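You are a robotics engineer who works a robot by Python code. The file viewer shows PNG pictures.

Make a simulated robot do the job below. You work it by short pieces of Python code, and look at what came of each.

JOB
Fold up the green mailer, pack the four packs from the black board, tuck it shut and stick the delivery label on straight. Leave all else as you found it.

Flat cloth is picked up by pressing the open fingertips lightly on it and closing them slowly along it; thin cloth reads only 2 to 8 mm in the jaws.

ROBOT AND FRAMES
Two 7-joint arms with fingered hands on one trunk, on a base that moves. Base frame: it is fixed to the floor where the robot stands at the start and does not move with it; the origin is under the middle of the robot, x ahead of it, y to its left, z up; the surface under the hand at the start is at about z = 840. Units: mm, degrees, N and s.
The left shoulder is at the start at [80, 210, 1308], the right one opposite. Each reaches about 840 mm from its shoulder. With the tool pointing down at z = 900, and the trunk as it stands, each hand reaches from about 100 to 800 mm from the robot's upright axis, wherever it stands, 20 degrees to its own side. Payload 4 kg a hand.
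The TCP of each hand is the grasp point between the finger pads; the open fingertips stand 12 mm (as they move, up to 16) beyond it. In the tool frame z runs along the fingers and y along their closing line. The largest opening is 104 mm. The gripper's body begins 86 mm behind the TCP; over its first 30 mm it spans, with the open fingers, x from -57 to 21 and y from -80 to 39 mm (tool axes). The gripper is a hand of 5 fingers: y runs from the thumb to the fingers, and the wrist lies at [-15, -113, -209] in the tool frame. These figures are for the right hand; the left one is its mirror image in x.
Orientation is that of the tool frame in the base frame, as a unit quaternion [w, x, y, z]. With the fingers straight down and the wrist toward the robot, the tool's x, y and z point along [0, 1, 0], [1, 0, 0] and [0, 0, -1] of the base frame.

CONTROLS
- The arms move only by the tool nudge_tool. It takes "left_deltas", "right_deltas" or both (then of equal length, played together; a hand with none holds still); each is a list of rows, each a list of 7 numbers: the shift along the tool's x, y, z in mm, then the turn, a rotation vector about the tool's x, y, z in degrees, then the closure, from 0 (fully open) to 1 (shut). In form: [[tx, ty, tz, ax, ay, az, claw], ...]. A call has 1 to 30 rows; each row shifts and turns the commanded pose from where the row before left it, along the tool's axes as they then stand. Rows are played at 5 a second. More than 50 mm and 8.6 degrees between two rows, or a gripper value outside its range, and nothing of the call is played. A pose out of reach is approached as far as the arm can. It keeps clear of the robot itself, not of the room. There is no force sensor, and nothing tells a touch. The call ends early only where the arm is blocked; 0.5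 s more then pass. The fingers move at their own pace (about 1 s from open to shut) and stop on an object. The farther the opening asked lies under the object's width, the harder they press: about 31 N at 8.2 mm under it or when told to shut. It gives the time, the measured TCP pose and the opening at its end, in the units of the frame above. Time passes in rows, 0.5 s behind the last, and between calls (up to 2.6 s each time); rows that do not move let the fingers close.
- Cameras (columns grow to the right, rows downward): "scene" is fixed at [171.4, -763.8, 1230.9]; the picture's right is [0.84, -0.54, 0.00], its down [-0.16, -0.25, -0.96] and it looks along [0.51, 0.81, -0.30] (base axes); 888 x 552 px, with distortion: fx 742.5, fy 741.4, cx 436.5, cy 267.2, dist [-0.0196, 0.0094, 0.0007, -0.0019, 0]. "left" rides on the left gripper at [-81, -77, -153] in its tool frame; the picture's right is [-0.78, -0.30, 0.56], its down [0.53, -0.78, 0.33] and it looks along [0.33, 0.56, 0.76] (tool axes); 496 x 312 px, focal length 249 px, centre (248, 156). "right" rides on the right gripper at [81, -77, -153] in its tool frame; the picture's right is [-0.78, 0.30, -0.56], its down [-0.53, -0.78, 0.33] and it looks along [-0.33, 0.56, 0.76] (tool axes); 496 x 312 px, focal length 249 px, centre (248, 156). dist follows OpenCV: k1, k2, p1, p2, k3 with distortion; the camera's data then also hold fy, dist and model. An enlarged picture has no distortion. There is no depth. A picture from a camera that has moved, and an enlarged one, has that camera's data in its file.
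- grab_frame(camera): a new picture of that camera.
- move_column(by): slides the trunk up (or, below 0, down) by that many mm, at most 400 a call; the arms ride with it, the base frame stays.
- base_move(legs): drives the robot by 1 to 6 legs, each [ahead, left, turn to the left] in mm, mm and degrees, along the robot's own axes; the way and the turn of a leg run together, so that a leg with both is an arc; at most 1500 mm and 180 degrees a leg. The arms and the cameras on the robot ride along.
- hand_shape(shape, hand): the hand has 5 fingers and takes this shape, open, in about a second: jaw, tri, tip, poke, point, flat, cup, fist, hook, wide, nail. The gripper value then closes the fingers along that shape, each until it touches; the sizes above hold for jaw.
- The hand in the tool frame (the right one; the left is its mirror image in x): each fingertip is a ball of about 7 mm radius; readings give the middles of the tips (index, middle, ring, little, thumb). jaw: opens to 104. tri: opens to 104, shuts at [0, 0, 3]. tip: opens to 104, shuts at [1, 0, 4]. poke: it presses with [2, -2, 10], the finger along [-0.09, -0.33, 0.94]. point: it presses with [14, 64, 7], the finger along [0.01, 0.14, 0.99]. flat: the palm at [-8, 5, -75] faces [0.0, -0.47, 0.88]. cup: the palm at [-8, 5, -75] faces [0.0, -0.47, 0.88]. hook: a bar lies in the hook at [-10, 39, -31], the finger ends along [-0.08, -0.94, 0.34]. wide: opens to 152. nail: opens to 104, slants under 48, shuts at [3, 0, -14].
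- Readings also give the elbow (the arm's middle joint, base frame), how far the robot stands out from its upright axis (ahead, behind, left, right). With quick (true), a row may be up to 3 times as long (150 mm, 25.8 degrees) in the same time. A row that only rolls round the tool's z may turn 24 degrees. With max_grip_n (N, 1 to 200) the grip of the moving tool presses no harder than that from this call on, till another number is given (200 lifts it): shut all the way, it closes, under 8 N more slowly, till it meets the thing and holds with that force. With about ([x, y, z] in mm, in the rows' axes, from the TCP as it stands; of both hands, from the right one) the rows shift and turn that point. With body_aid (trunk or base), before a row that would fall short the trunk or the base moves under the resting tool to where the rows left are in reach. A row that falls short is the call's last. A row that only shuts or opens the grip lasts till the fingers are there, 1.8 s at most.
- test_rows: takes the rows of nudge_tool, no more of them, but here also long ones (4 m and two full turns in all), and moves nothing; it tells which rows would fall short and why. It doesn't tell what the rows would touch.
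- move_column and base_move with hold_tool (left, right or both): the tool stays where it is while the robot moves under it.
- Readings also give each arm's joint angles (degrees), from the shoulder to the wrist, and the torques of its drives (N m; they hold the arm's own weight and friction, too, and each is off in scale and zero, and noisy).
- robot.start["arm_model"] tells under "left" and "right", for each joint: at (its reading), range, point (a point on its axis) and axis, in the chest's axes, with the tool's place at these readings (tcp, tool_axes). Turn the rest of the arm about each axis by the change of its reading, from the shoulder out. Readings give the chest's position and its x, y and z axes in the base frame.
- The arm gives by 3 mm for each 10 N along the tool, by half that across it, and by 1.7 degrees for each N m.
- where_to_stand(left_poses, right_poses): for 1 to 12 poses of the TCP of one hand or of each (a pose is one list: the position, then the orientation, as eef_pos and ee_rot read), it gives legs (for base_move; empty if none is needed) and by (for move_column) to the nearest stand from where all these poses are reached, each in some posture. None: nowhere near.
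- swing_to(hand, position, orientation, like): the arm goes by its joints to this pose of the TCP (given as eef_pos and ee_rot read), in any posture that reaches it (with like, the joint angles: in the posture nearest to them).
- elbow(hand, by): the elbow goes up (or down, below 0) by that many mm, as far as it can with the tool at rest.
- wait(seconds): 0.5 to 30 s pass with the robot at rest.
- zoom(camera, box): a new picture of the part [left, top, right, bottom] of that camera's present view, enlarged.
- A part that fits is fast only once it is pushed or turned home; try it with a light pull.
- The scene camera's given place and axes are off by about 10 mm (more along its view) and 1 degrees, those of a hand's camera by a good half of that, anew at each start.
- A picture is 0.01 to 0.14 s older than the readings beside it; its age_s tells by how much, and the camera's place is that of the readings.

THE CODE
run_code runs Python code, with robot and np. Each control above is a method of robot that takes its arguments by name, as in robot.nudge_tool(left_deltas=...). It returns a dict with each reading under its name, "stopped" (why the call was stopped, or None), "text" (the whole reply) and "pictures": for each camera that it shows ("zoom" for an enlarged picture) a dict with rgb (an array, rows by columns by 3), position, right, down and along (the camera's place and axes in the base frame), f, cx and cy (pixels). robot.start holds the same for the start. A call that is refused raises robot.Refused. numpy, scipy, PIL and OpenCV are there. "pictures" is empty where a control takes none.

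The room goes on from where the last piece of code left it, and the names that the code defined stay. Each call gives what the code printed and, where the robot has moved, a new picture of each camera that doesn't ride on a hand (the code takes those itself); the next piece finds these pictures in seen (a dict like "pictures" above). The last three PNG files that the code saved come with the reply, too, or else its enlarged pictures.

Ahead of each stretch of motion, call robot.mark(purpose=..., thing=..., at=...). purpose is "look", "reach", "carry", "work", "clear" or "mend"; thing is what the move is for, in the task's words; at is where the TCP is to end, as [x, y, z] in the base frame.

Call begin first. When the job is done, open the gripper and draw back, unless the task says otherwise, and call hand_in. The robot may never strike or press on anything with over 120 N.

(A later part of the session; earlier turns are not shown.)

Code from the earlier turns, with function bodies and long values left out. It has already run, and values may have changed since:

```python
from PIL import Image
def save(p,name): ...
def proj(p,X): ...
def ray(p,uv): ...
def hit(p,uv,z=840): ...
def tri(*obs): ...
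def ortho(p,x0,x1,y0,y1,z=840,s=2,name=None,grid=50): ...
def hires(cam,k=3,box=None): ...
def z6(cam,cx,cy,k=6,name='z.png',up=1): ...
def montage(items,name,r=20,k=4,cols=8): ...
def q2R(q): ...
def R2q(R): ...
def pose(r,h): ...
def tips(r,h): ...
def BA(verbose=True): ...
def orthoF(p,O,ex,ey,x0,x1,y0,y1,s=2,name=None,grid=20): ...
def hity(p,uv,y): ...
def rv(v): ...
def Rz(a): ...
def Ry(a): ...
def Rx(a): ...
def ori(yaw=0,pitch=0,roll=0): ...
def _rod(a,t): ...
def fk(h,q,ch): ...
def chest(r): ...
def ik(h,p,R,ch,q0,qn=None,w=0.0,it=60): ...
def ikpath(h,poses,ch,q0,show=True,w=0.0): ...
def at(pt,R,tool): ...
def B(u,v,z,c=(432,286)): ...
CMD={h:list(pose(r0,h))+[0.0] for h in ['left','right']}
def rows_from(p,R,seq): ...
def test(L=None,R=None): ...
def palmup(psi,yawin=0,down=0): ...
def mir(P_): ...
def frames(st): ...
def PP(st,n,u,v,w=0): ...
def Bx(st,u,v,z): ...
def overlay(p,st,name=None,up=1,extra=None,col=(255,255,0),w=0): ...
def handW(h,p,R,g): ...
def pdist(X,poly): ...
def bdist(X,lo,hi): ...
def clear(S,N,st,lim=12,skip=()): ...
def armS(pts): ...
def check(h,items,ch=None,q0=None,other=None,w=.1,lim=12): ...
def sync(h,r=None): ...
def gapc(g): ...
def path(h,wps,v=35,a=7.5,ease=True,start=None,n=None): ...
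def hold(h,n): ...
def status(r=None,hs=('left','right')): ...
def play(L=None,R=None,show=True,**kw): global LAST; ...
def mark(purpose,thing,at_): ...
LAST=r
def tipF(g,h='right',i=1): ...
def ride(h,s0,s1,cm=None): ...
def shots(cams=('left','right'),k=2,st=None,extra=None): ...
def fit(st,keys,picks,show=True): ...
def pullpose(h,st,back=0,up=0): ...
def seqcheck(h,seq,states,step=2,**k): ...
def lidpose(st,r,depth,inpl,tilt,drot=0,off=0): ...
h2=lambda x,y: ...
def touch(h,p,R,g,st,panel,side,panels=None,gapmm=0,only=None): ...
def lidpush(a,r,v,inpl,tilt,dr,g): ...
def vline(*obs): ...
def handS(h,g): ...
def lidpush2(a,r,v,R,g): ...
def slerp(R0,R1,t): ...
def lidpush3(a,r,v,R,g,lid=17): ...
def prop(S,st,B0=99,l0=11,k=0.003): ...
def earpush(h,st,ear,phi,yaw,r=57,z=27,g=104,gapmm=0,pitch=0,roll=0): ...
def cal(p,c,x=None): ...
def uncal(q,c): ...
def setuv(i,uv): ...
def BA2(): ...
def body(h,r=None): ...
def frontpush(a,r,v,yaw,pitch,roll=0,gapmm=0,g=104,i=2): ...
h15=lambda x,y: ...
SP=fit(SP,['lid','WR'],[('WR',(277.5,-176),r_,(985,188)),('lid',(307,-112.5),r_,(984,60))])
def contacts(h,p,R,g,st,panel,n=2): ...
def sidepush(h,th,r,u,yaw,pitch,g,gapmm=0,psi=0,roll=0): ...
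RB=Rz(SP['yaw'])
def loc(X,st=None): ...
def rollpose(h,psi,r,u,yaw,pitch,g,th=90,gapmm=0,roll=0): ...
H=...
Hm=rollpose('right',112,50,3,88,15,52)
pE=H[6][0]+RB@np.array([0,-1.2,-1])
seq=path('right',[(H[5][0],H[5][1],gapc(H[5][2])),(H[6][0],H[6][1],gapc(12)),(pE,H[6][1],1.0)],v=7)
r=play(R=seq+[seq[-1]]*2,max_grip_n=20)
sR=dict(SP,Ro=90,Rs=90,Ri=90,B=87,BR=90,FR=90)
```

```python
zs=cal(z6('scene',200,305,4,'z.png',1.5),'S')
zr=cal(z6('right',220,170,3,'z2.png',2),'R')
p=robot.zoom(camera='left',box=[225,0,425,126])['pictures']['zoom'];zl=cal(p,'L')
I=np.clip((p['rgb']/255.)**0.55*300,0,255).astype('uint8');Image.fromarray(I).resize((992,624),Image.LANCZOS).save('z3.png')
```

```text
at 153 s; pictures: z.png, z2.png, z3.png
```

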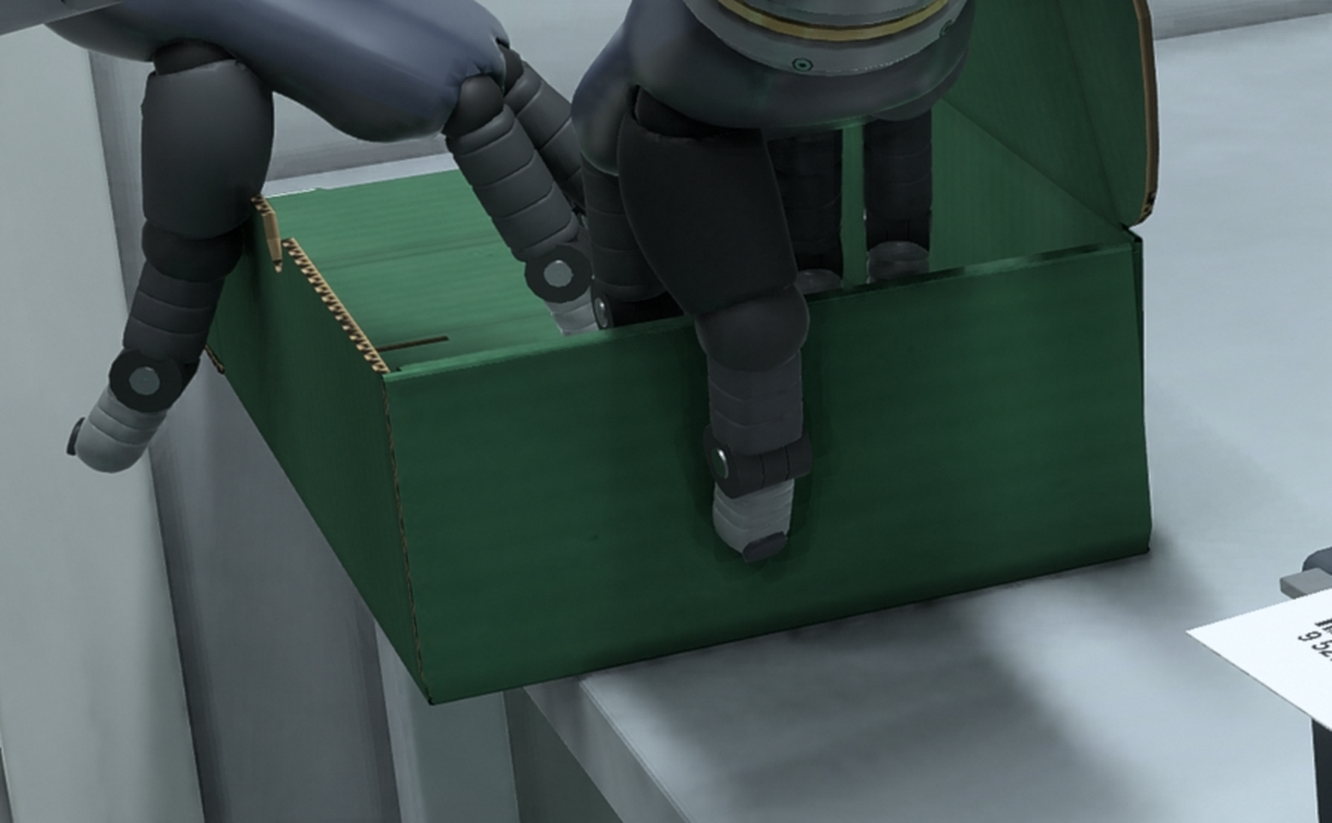

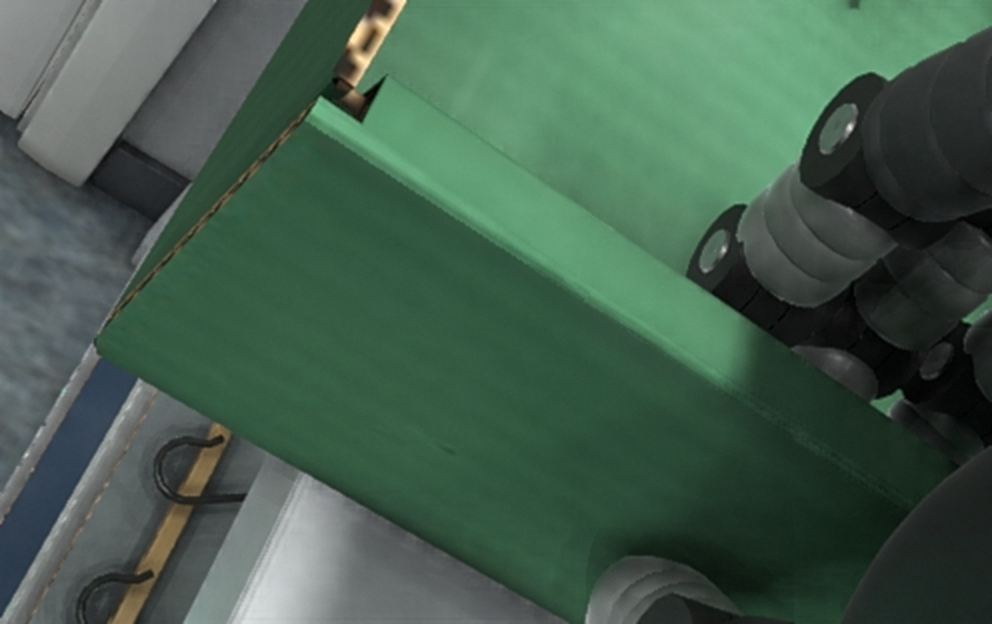

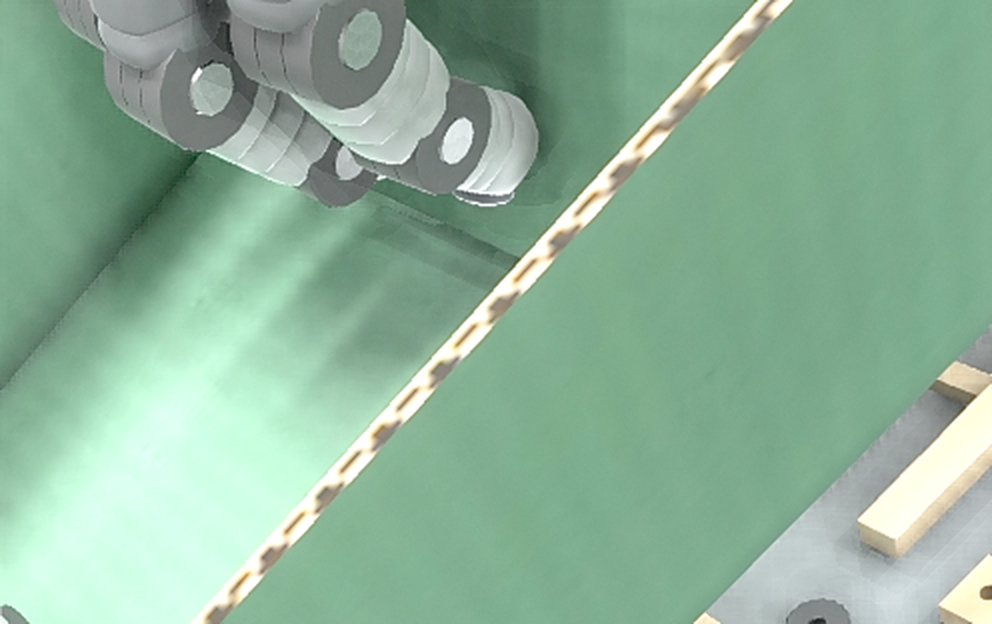

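```python
hz=lambda x,y:((x+.5)*zl['rgb'].shape[1]/992-.5,(y+.5)*zl['rgb'].shape[0]/624-.5)
pk=[('Ro',(-80.5,-123,-1.5),zs,h15(431,703)),('Ro',(80.5,-123,-1.5),zs,h15(1150,550)),('Ro',(-80.5,-197,-1.5),zs,h15(386,379)),('Ro',(80.5,-197,-1.5),zs,h15(1134,246)),
('Ro',(-80.5,-123,-1.5),zr,h2(98,349)),('Ro',(-80.5,-197,-1.5),zr,h2(312,112)),('Rs',(-76.5,-203,-1.5),zr,h2(385,75))]
s2=fit(dict(SP,Ro=92,Rs=85,Ri=80),['x','y','yaw','Ro','Rs'],pk)
for uv in [(372,197),(410,214),(460,235),(520,260)]:
    print(loc(hit(zl,hz(*uv),843),s2).round(1))
r=LAST
for h in ['right','left']:
    p,R=pose(r,h)[:2];print(h,[loc(p+R@np.array(t),s2).round(1) for t in r[h+'_fingertips']])
overlay(zl,dict(s2,Ri=166-s2['Rs']),'z3.png',up=2)
```

```text
{'x': 430.79, 'y': 288.91, 'yaw': -0.98, 'Ro': 88.6, 'Rs': 112.78} res mm [1.5 0.4 0.6 1.  0.1 1.4 1.5]
[ 26.9 -96.6   1.5]
[ 16.  -96.8   1.5]
[  2.8 -97.2   1.5]
[-11.8 -97.6   1.5]
right [array([-15.9, -96.2,  28. ]), array([  0.8, -95.7,  27.5]), array([ 17.7, -95.7,  31.5]), array([ 32.3, -98.6,  43.2]), array([ -10.3, -129.8,   30.3])]
left [array([-0.4, 12.2,  8.8]), array([ 7.1, 28.2,  9. ]), array([ 9.5, 45.1, 10.8]), array([10. , 60.1, 29.6]), array([-113.1,   50.4,    8.7])]
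at 153 s; pictures: z3.png
```

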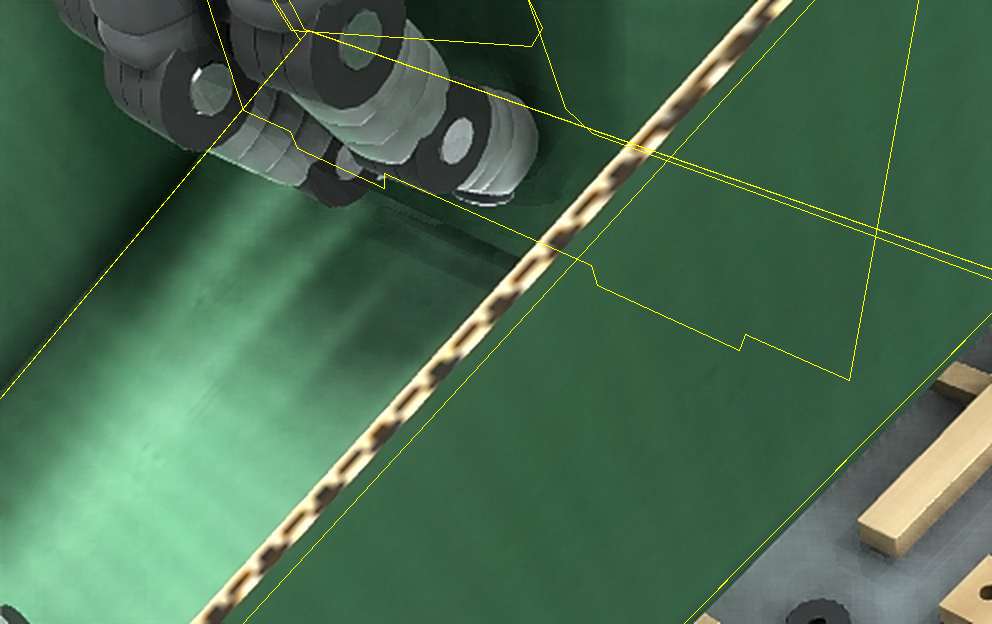

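```python
pU=pE+RB@np.array([0,1.5,6.5])
mark('work','right side wall of the green mailer',pU)
seq=path('right',[(pU,H[6][1],1.0)],v=2.5,ease=False)
r=play(R=seq+[seq[-1]]*3,max_grip_n=200)
def sidelook():
    global zs,zr,zl
    zs=cal(z6('scene',200,305,4,'z.png',1.5),'S')
    zr=cal(z6('right',220,170,3,'z2.png',2),'R')
    p=robot.zoom(camera='left',box=[225,0,425,126])['pictures']['zoom'];zl=cal(p,'L')
    I=np.clip((p['rgb']/255.)**0.7*300,0,255).astype('uint8');Image.fromarray(I).resize((992,624),Image.LANCZOS).save('z3.png')
def tl(h,st=None):
    p,R=pose(LAST,h)[:2];print(h,[loc(p+R@np.array(t),st).round(1).tolist() for t in LAST[h+'_fingertips']])
sidelook();tl('right',s2)
```

```text
rows 6 t 154.5 chest [-48.3, 69.0, 1278.1] 
right pos [418.4 167.3 874. ] err [-1.9 -2.5 -1.9] rot err [-0.1  0.3 -0.1] gap 12.6 q [-50.0, 40.0, 44.2, 64.6, 9.4, -87.2, -77.3] el [138.3, 8.0, 1039.7]
   tips [[6.2, 12.2, 2.4], [-11.4, 12.0, 3.6], [-27.1, 12.8, -1.2], [-42.8, 12.3, -12.3], [1.5, -5.9, 0.0]] tq [0.0, 15.71, -2.45, 6.37, 1.9, 0.33, 0.04]
right [[-16.5, -109.6, 30.1], [1.1, -109.8, 28.8], [16.8, -109.1, 33.5], [32.6, -109.6, 44.5], [-11.8, -127.7, 32.5]]
at 154 s; pictures: scene, z.png, z2.png, z3.png
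```

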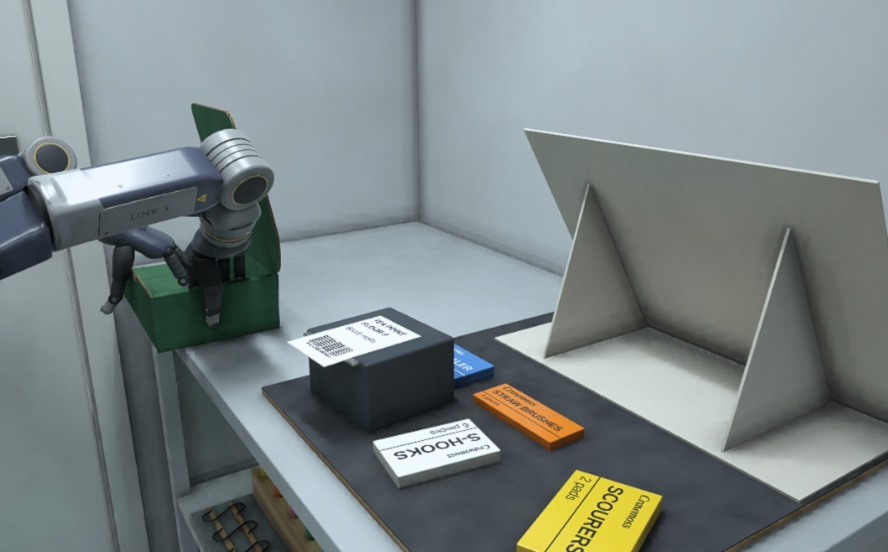

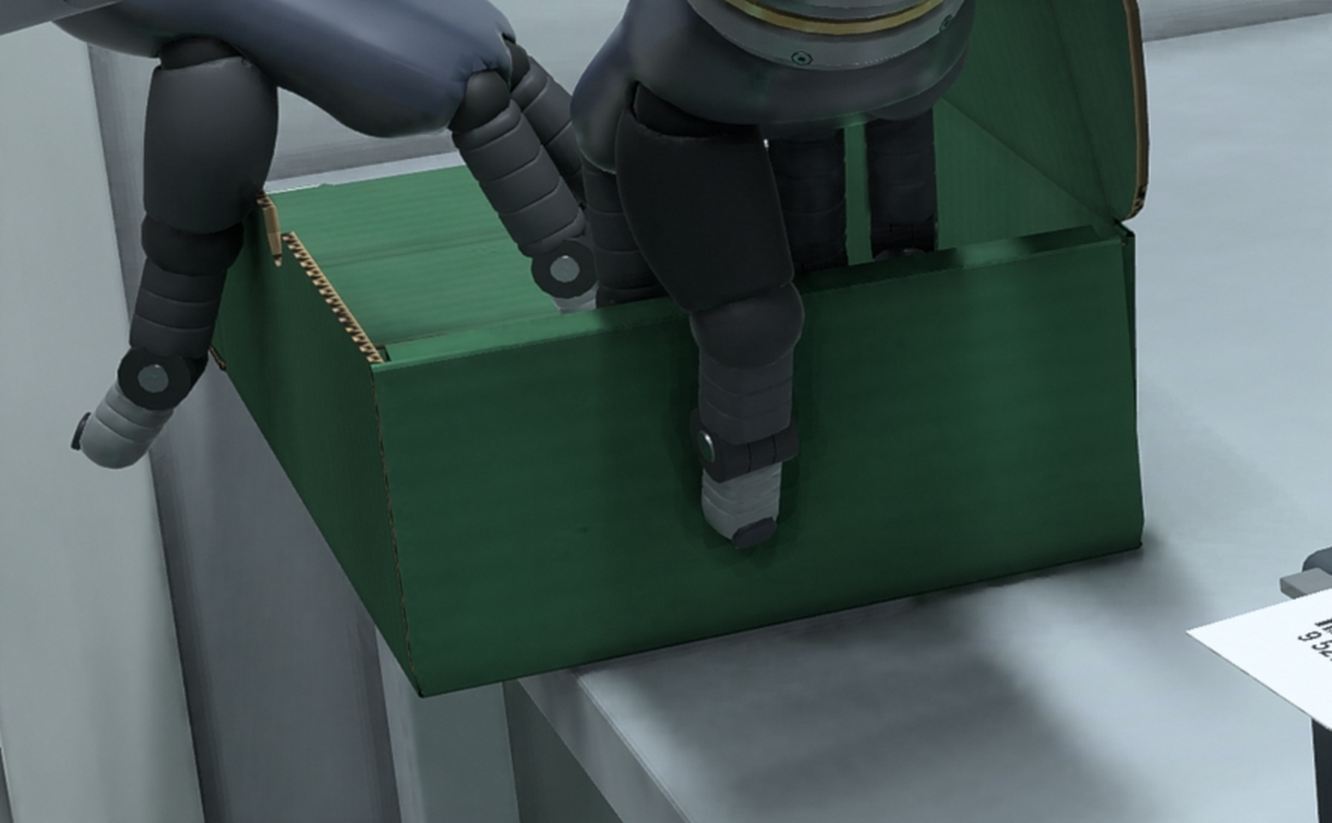

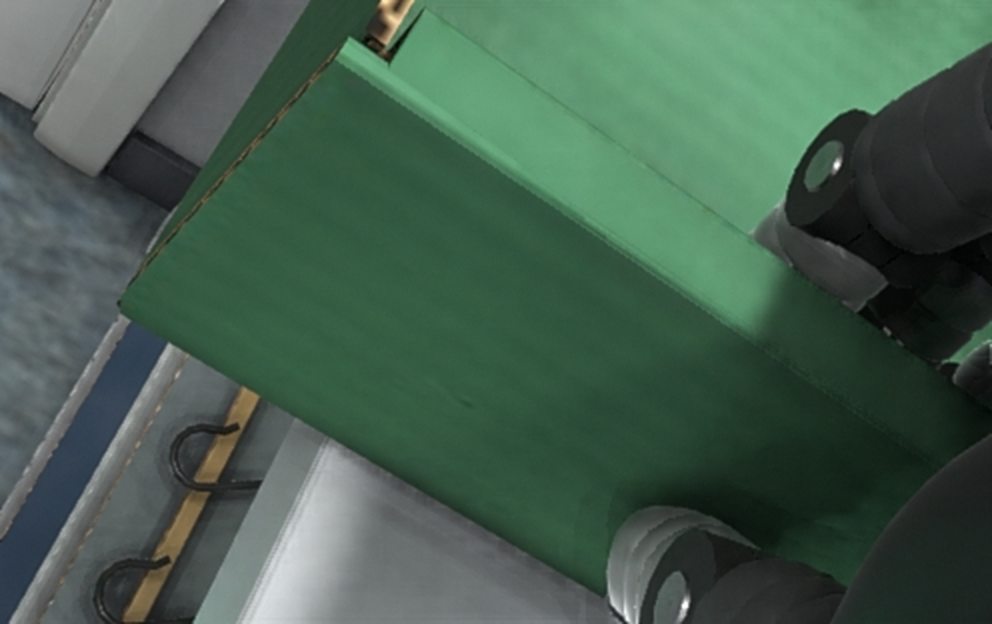

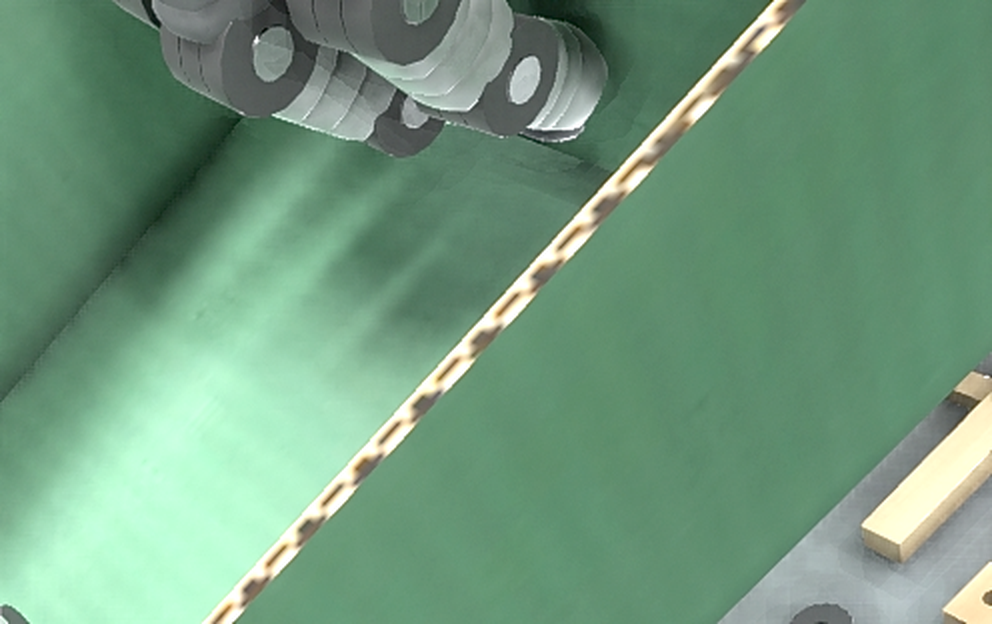

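```python
pk=[('Ro',(-80.5,-123,-1.5),zs,h15(421,696)),('Ro',(80.5,-123,-1.5),zs,h15(1141,546)),('Ro',(-80.5,-197,-1.5),zs,h15(373,369)),('Ro',(80.5,-197,-1.5),zs,h15(1124,240)),
('Ro',(-80.5,-123,-1.5),zr,h2(120,308)),('Ro',(-80.5,-197,-1.5),zr,h2(338,57)),('Rs',(-76.5,-203,-1.5),zr,h2(425,8)),('Rs',(-76.5,-203,-1.5),zs,h15(386,346)),('Rs',(76.5,-203,-1.5),zs,h15(1092,225))]
s2=fit(dict(SP,Ro=92,Rs=60,Ri=120,z=841.5),['x','y','z','yaw','Ro','Rs'],pk)
for uv in [(522,136),(560,150),(612,172)]:
    print(loc(hit(zl,hz(*uv),843),s2).round(1),loc(hit(zl,hz(*uv),846.4),s2).round(1))
tl('right',s2);tl('left',s2)
p,R=pose(LAST,'right')[:2]
S,N=handW('right',p,R,8);X=np.array([loc(x,s2) for x in S[:,:3]])
for n in sorted(set(N)):
    m=np.array([x==n for x in N]);d=np.hypot(X[m,1]+120,np.maximum(X[m,2]-76,0))-S[m,3];i=d.argmin();print(n,X[m][i].round(0),S[m,3][i],round(d[i],1))
```

```text
{'x': 430.22, 'y': 289.64, 'z': 843.21, 'yaw': -1.35, 'Ro': 89.55, 'Rs': 83.0} res mm [1.2 0.8 0.2 0.7 0.3 0.9 1.  0.3 0.1]
[  12.2 -118.3    1.5] [   8.7 -116.4    4.9]
[   2.9 -118.4    1.5] [  -0.4 -116.5    4.9]
[  -9.4 -118.1    1.5] [ -12.4 -116.2    4.9]
right [[-15.2, -110.4, 30.1], [2.4, -110.6, 28.8], [18.1, -109.7, 33.5], [33.9, -110.1, 44.5], [-10.4, -128.5, 32.5]]
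left [[2.2, 11.1, 10.7], [6.5, 28.5, 9.4], [12.1, 44.0, 12.6], [12.5, 59.1, 31.4], [-112.8, 49.2, 12.4]]
cam [ -89. -200.  186.] 24.0 111.9
idx [ -15. -108.   36.] 7.500000000000001 4.6
idx_tip [ -15. -112.   29.] 7.2 1.2
lit [  34. -106.   50.] 7.500000000000001 6.1
lit_tip [  34. -109.   44.] 7.2 4.2
mid [   2. -108.   35.] 7.500000000000001 4.4
mid_tip [   2. -112.   28.] 7.2 1.2
palm [  36. -107.  122.] 13.0 34.9
ring [  19. -107.   39.] 7.500000000000001 5.8
ring_tip [  19. -110.   32.] 7.2 2.3
th [  -9. -136.   36.] 7.8125 8.2
th_tip [  -9. -134.   30.] 7.5 7.0
thb [  -9. -148.   86.] 12.0 17.4
wrist [   7. -194.  183.] 42.0 87.9
at 154 s; pictures: none, as the robot has not moved
```

```python
pD=pU+RB@np.array([0,-1.0,-13])
mark('work','right side wall of the green mailer',pD)
seq=path('right',[(pD,H[6][1],1.0)],v=3.3,ease=False)
r=play(R=seq+[seq[-1]]*1)
print(r['text'][-400:])
sidelook();tl('right',s2)
```

```text
rows 5 t 156.0 chest [-49.6, 70.4, 1277.5] 
right pos [417.4 169.3 871.5] err [-2.9  0.5  8.6] rot err [ 0.5 -0.1  0.3] gap 11.9 q [-50.3, 40.5, 45.8, 63.8, 8.9, -86.5, -78.8] el [138.2, 12.6, 1038.1]
   tips [[6.1, 11.8, 3.2], [-10.2, 10.6, 2.8], [-27.1, 11.7, -0.9], [-42.0, 11.0, -12.0], [0.5, -6.5, -0.2]] tq [0.4, 7.43, -1.23, 1.25, -0.16, 1.14, -0.12]
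ques: [0.4, 7.43, -1.23, 1.25, -0.16, 1.14, -0.12]
right_elbow: [138.2, 12.6, 1038.1]
right joints allow a turn about the tool's z of: [180.0, -60.0]
trunk travel left (down, up): [-653.0, 187.0]
robot x, y, heading: [-49.1, 70.3, -0.0]
stands out: [531.0, 270.0, 352.0, 302.0]
chest position: [-49.6, 70.4, 1277.5]
chest axes: [[1.0, -0.0003, 0.0009], [0.0003, 1.0, 0.0005], [-0.0009, -0.0005, 1.0]]
right [[-16.2, -108.8, 26.9], [0.1, -109.9, 27.3], [17.0, -108.7, 31.0], [31.9, -109.3, 42.2], [-10.4, -127.1, 30.1]]
at 156 s; pictures: scene, z.png, z2.png, z3.png
```

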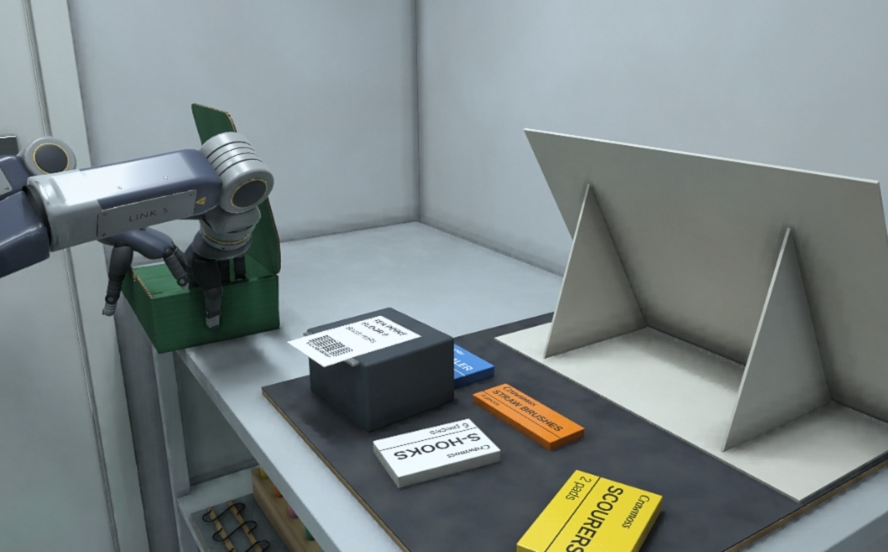

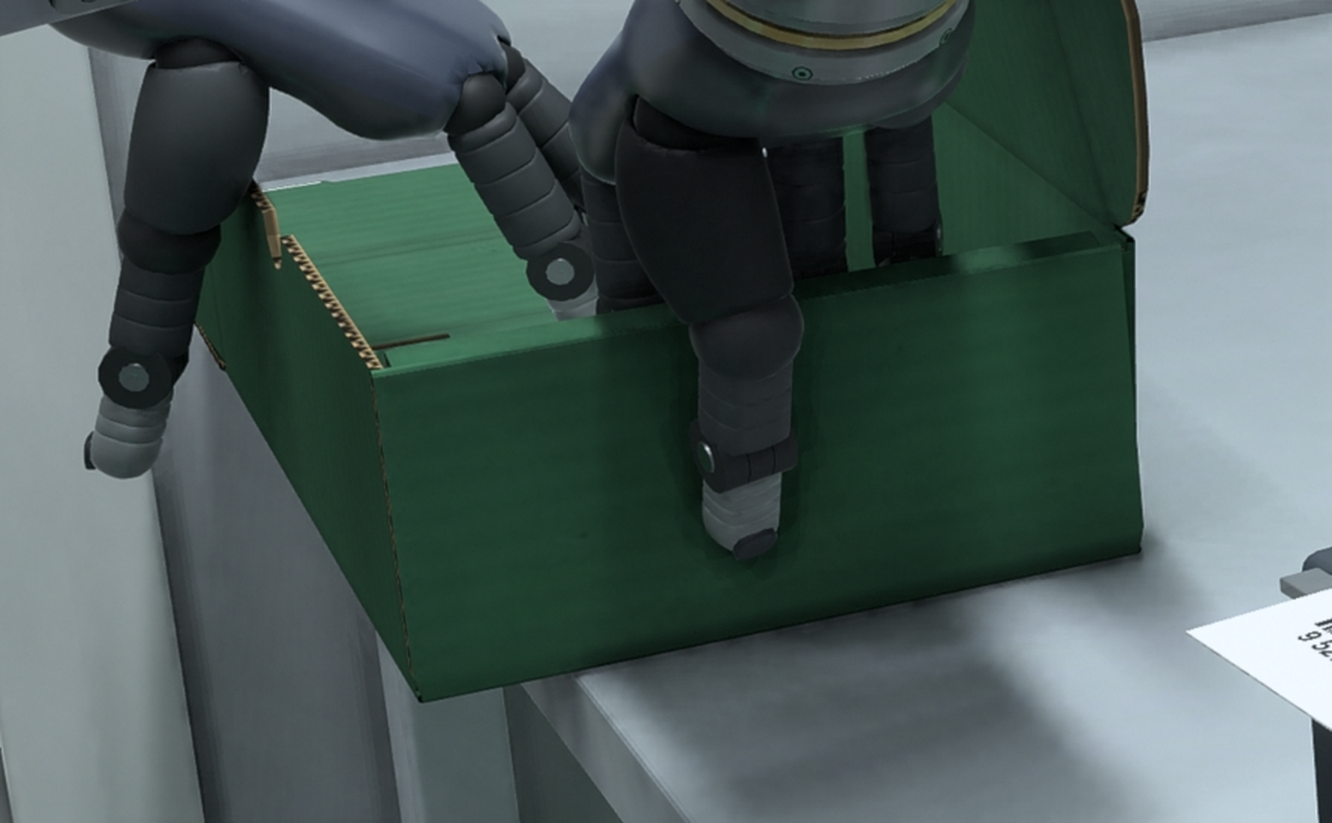

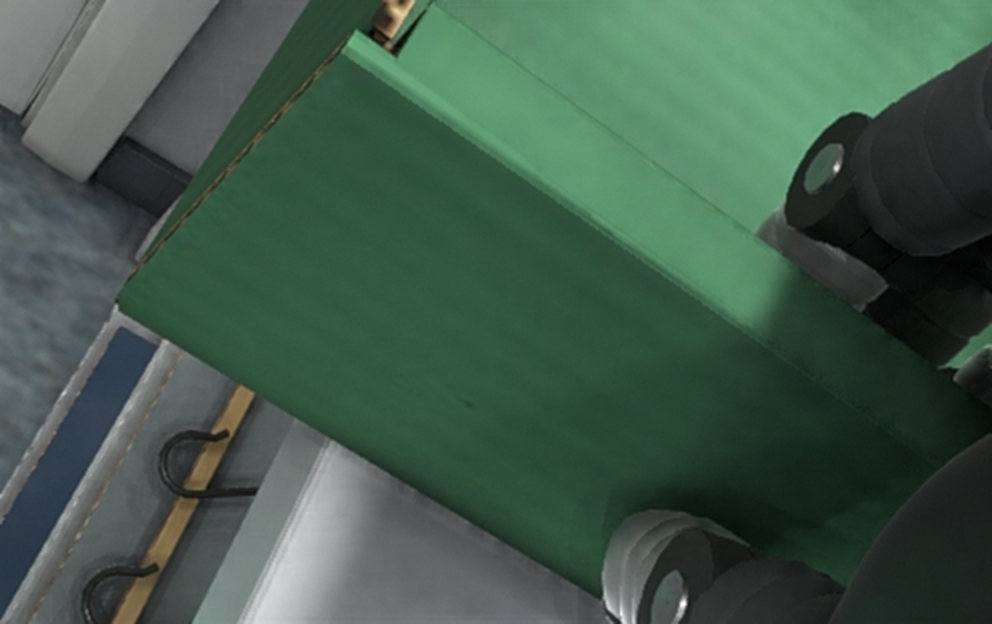

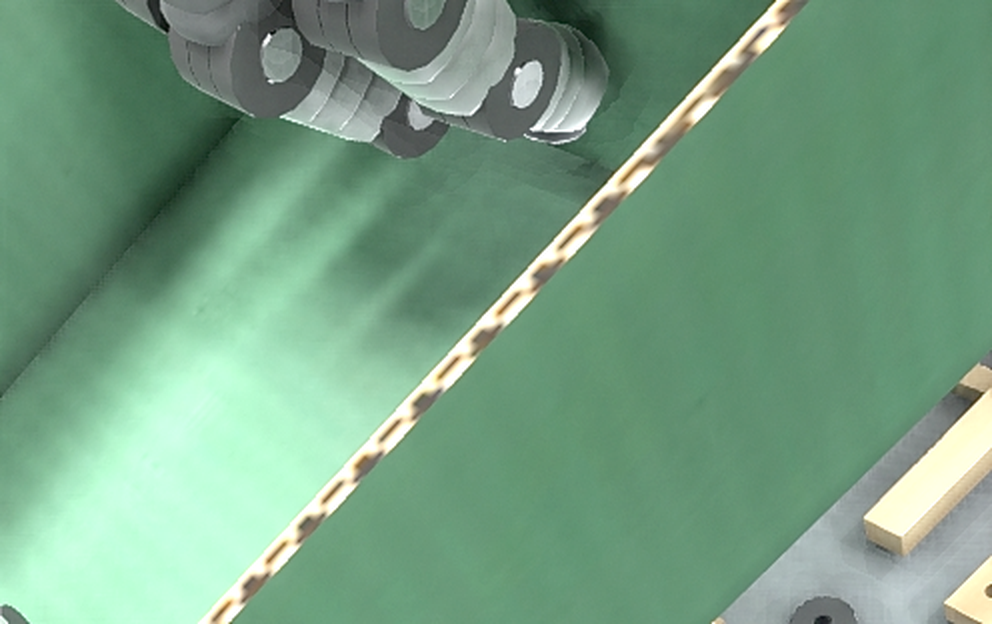

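```python
print([k for k in LAST.keys()]); print('click' in LAST['text'])
p=robot.zoom(camera='left',box=[290,8,372,60])['pictures']['zoom'];zl6=cal(p,'L')
I=np.clip((p['rgb']/255.)**0.8*420,0,255).astype('uint8');Image.fromarray(I).resize((1488,936),Image.LANCZOS).save('z3.png')
zs6=cal(z6('scene',190,300,6,'z.png',1.5),'S')
zr6=cal(z6('right',200,125,6,'z2.png',2),'R')
```

```text
['stopped', 'text', 'clock', 'left_eef_pos', 'left_ee_rot', 'left_finger_gap', 'left_shape', 'left_fingertips', 'left_joint angles', 'left_joint torques', 'left_elbow', 'right_eef_pos', 'right_ee_rot', 'right_finger_gap', 'right_shape', 'right_fingertips', 'right_joint angles', 'right_joint torques', 'right_elbow', "right joints allow a turn about the tool's z of", 'trunk travel left (down, up)', 'robot x, y, heading', 'stands out', 'chest position', 'chest axes', 'pictures']
False
at 156 s; pictures: z3.png, z.png, z2.png
```

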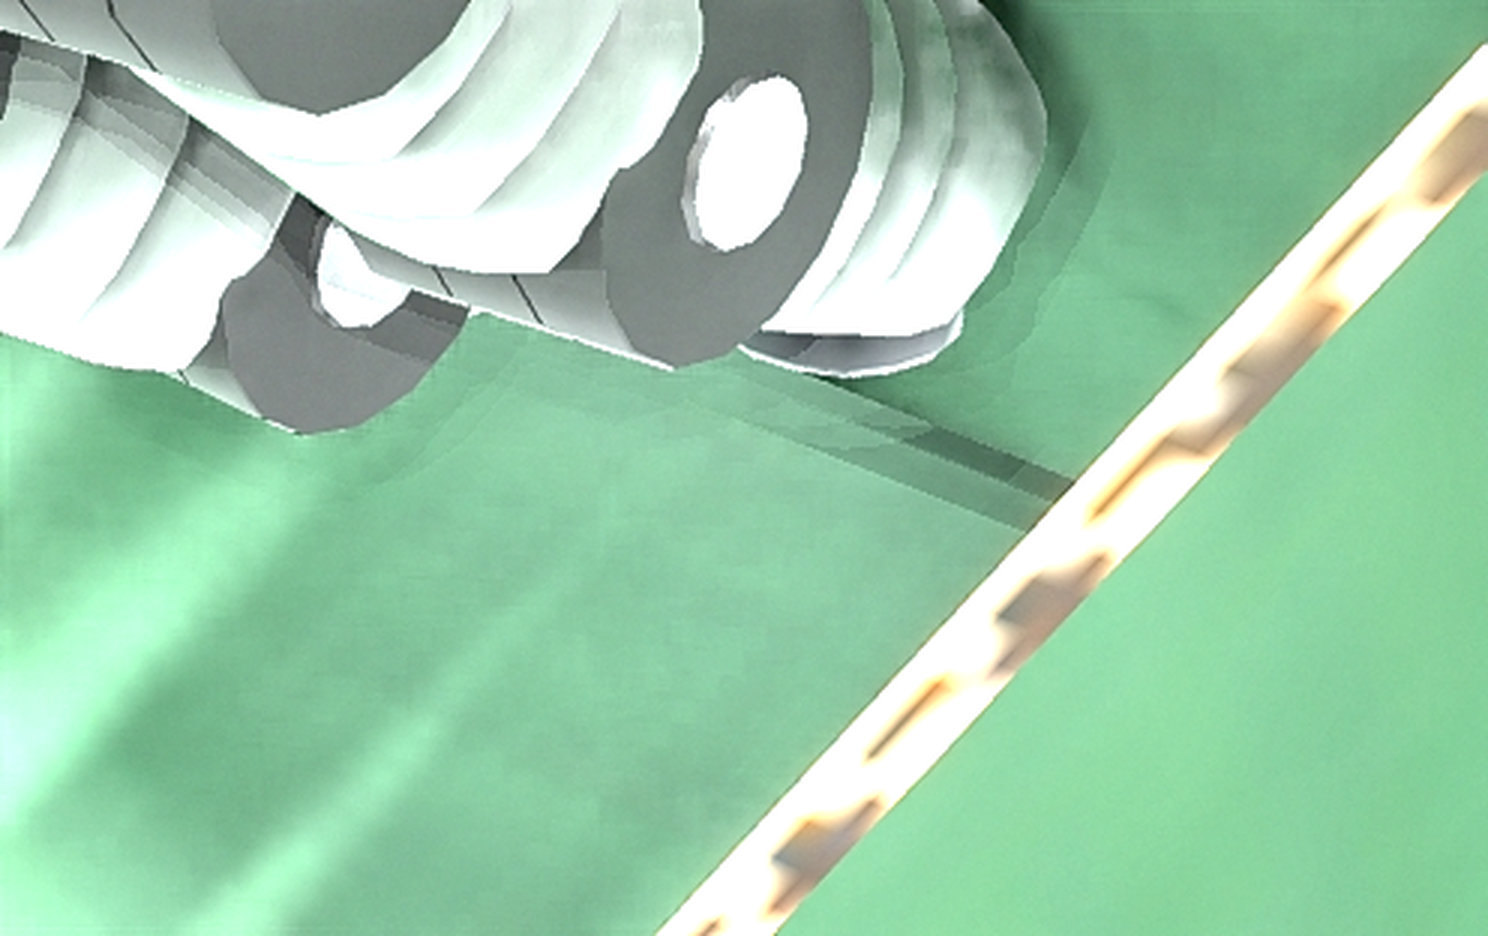

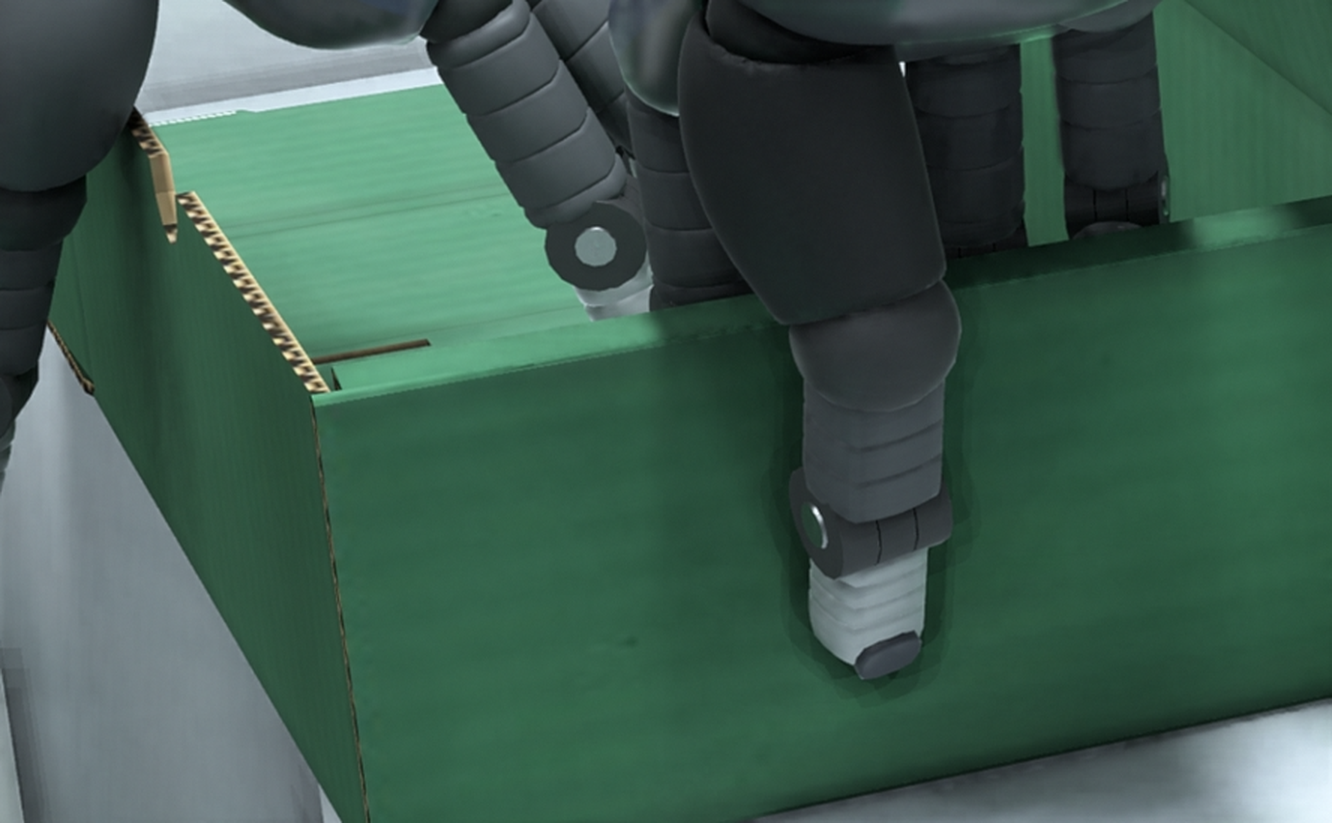

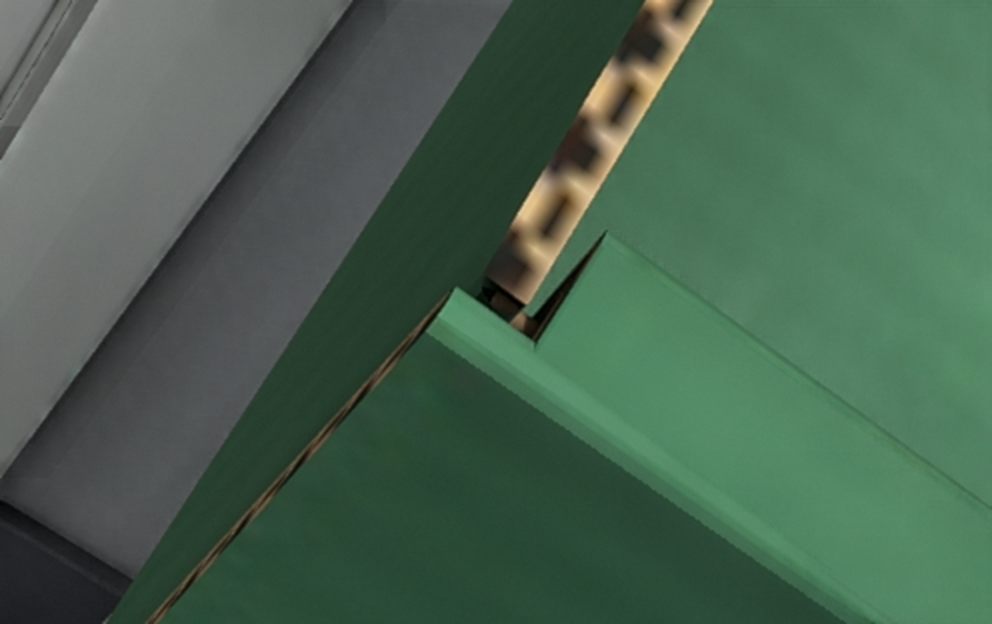

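```python
SP.update(x=430.2,y=289.6,yaw=-1.35,Ro=90,Rs=85,Ri=95,F=90,FR=90,BR=90,B=87,lid=13)
V=shots(('left','scene'),2,SP)
SN=dict(SP,x=428,y=148,yaw=2.0)
pn,Rn=ride('right',SP,SN)[:2];print(pn,CMD['right'][0],LAST['right_eef_pos'])
```

```text
[425.14803923  26.77754247 862.93807579] [420.26925137 168.75134207 862.93807579] [417.4, 169.3, 871.5]
at 156 s; pictures: left.png, scene.png
```

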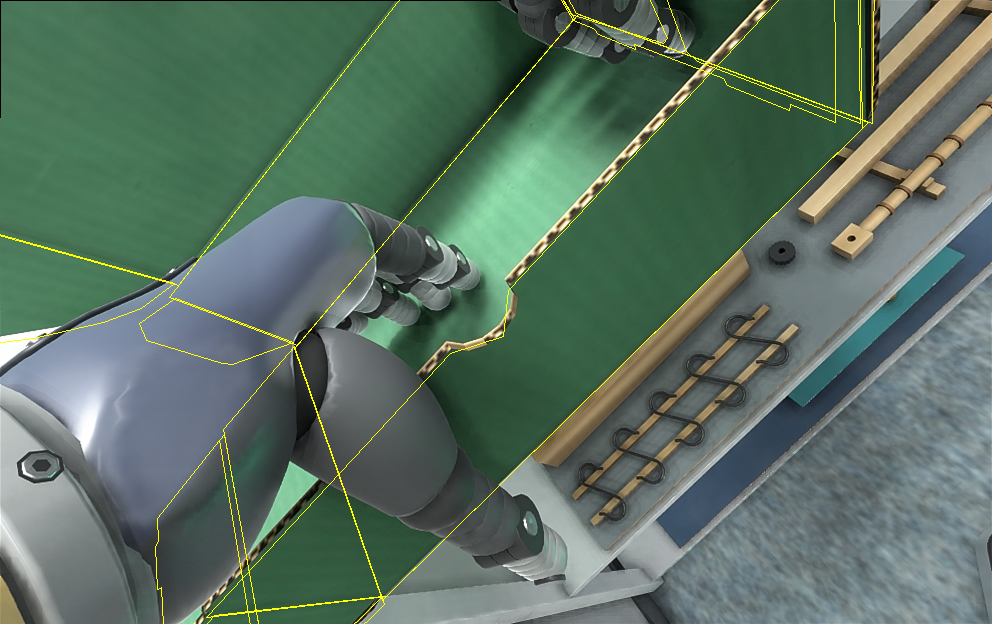

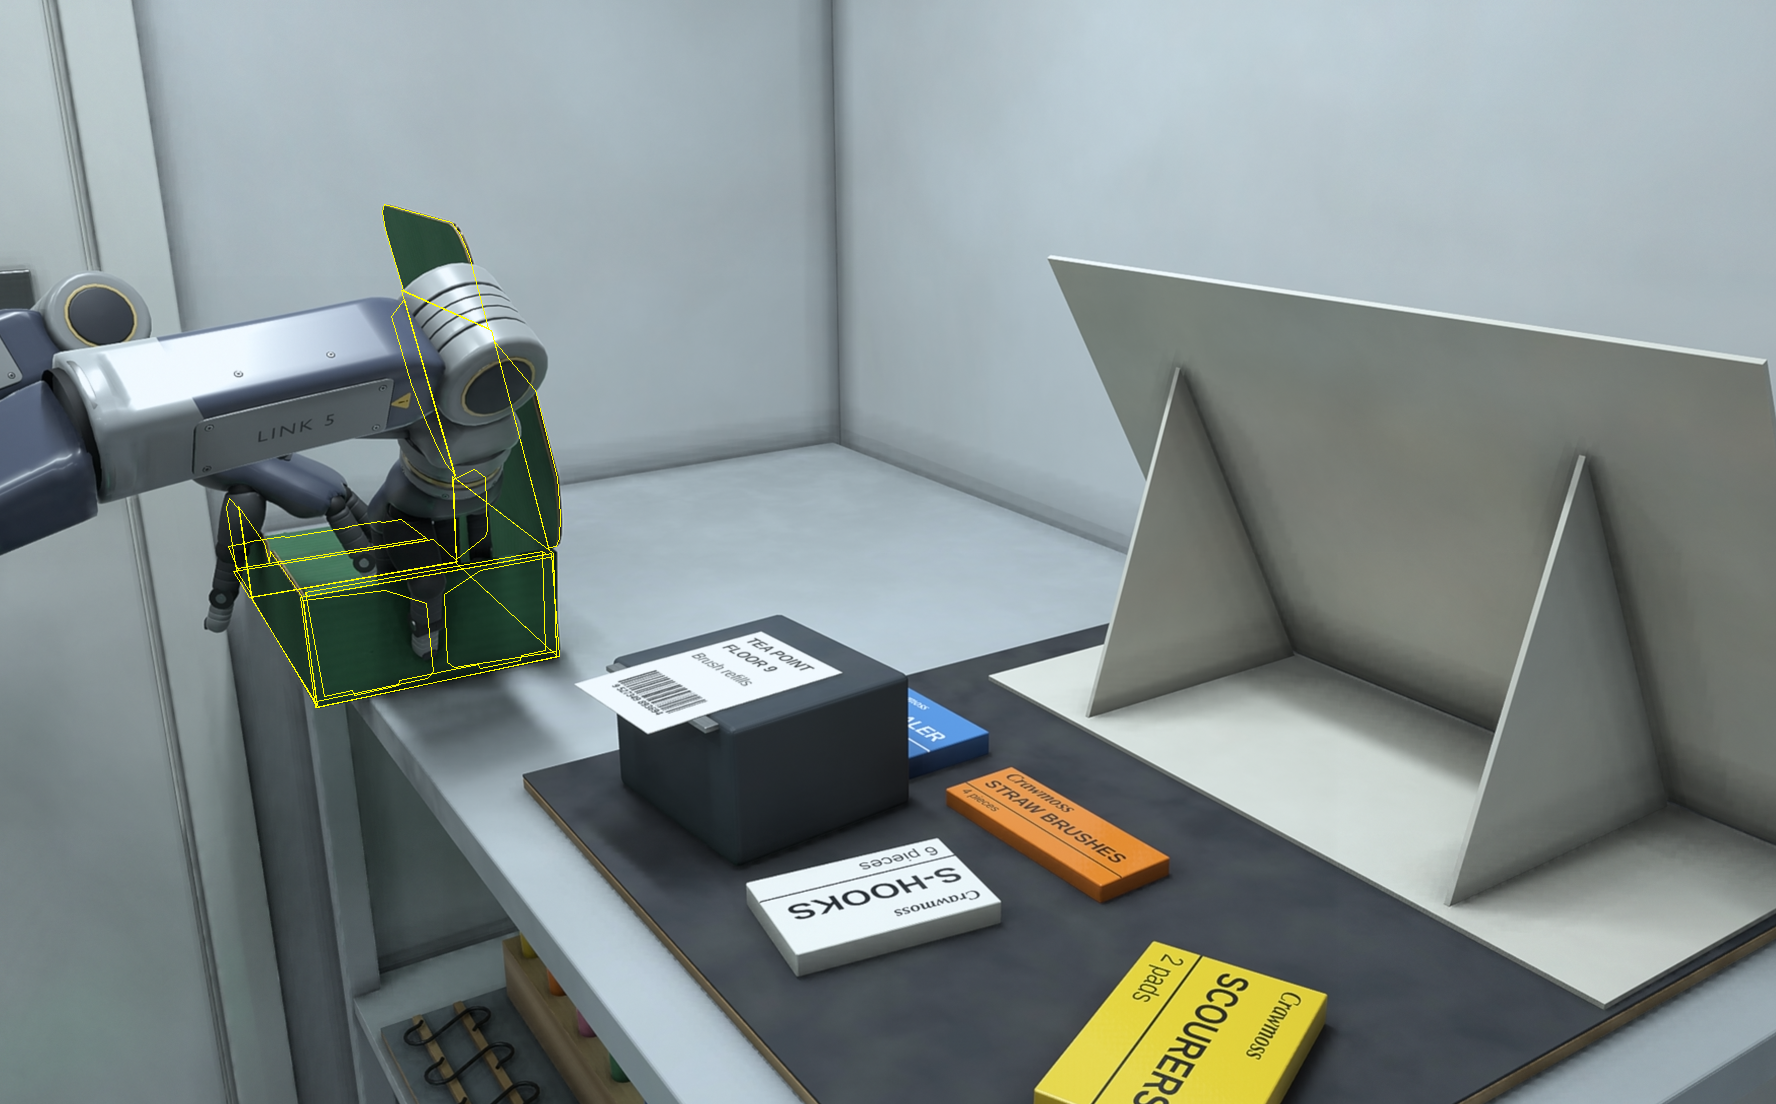

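```python
pL=CMD['left'][0]+np.array([4,0,88.])
mark('clear','green mailer front wall',pL)
a=path('left',[(CMD['left'][0]+[-3,0,25],CMD['left'][1],0),(pL,CMD['left'][1],0)],v=22)
b=path('right',[(np.array([418.6,169.0,869.5]),CMD['right'][1],1.0)],n=4,ease=False)
r=play(L=a,R=b)
V=shots(('left',),2,SP)
c=proj(V['left'],Bx(SP,-10,-116,10))/2;print(c)
p=z6('left',c[0],c[1],3,'z3.png',2);zl=cal(p,'L')
I=np.clip((p['rgb']/255.)**0.7*300,0,255).astype('uint8');Image.fromarray(I).resize((1488,936),Image.LANCZOS).save('z3.png')
```

```text
rows 7 t 158.6 chest [-46.2, 70.2, 1277.4] 
left pos [376.7 322.  936.3] err [-0.9 -1.5  0. ] rot err [-0.1  0.2 -0. ] gap 101.9 q [3.6, 6.3, 17.3, 114.7, 19.4, -91.1, -32.5] el [42.0, 274.1, 975.8]
   tips [[-6.3, 58.4, 2.8], [10.6, 58.3, 4.2], [28.1, 59.1, 1.1], [42.8, 55.8, -17.7], [0.6, -58.7, 2.3]] tq [-1.09, 4.05, -0.25, 5.8, 0.32, 0.75, 0.07]
right pos [419.7 169.4 872.3] err [1.1 0.4 2.8] rot err [ 0.2 -0.   0. ] gap 11.2 q [-50.7, 40.3, 45.7, 64.6, 8.8, -86.9, -78.3] el [136.9, 10.8, 1041.8]
   tips [[5.8, 12.2, 2.9], [-10.2, 10.6, 2.8], [-27.1, 11.7, -0.9], [-42.0, 11.0, -12.0], [0.5, -6.5, -0.2]] tq [0.38, 10.41, -1.74, 3.75, 0.56, -0.09, 0.0]
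[362.39709568  84.82140761]
at 159 s; pictures: scene, left.png, z3.png
```

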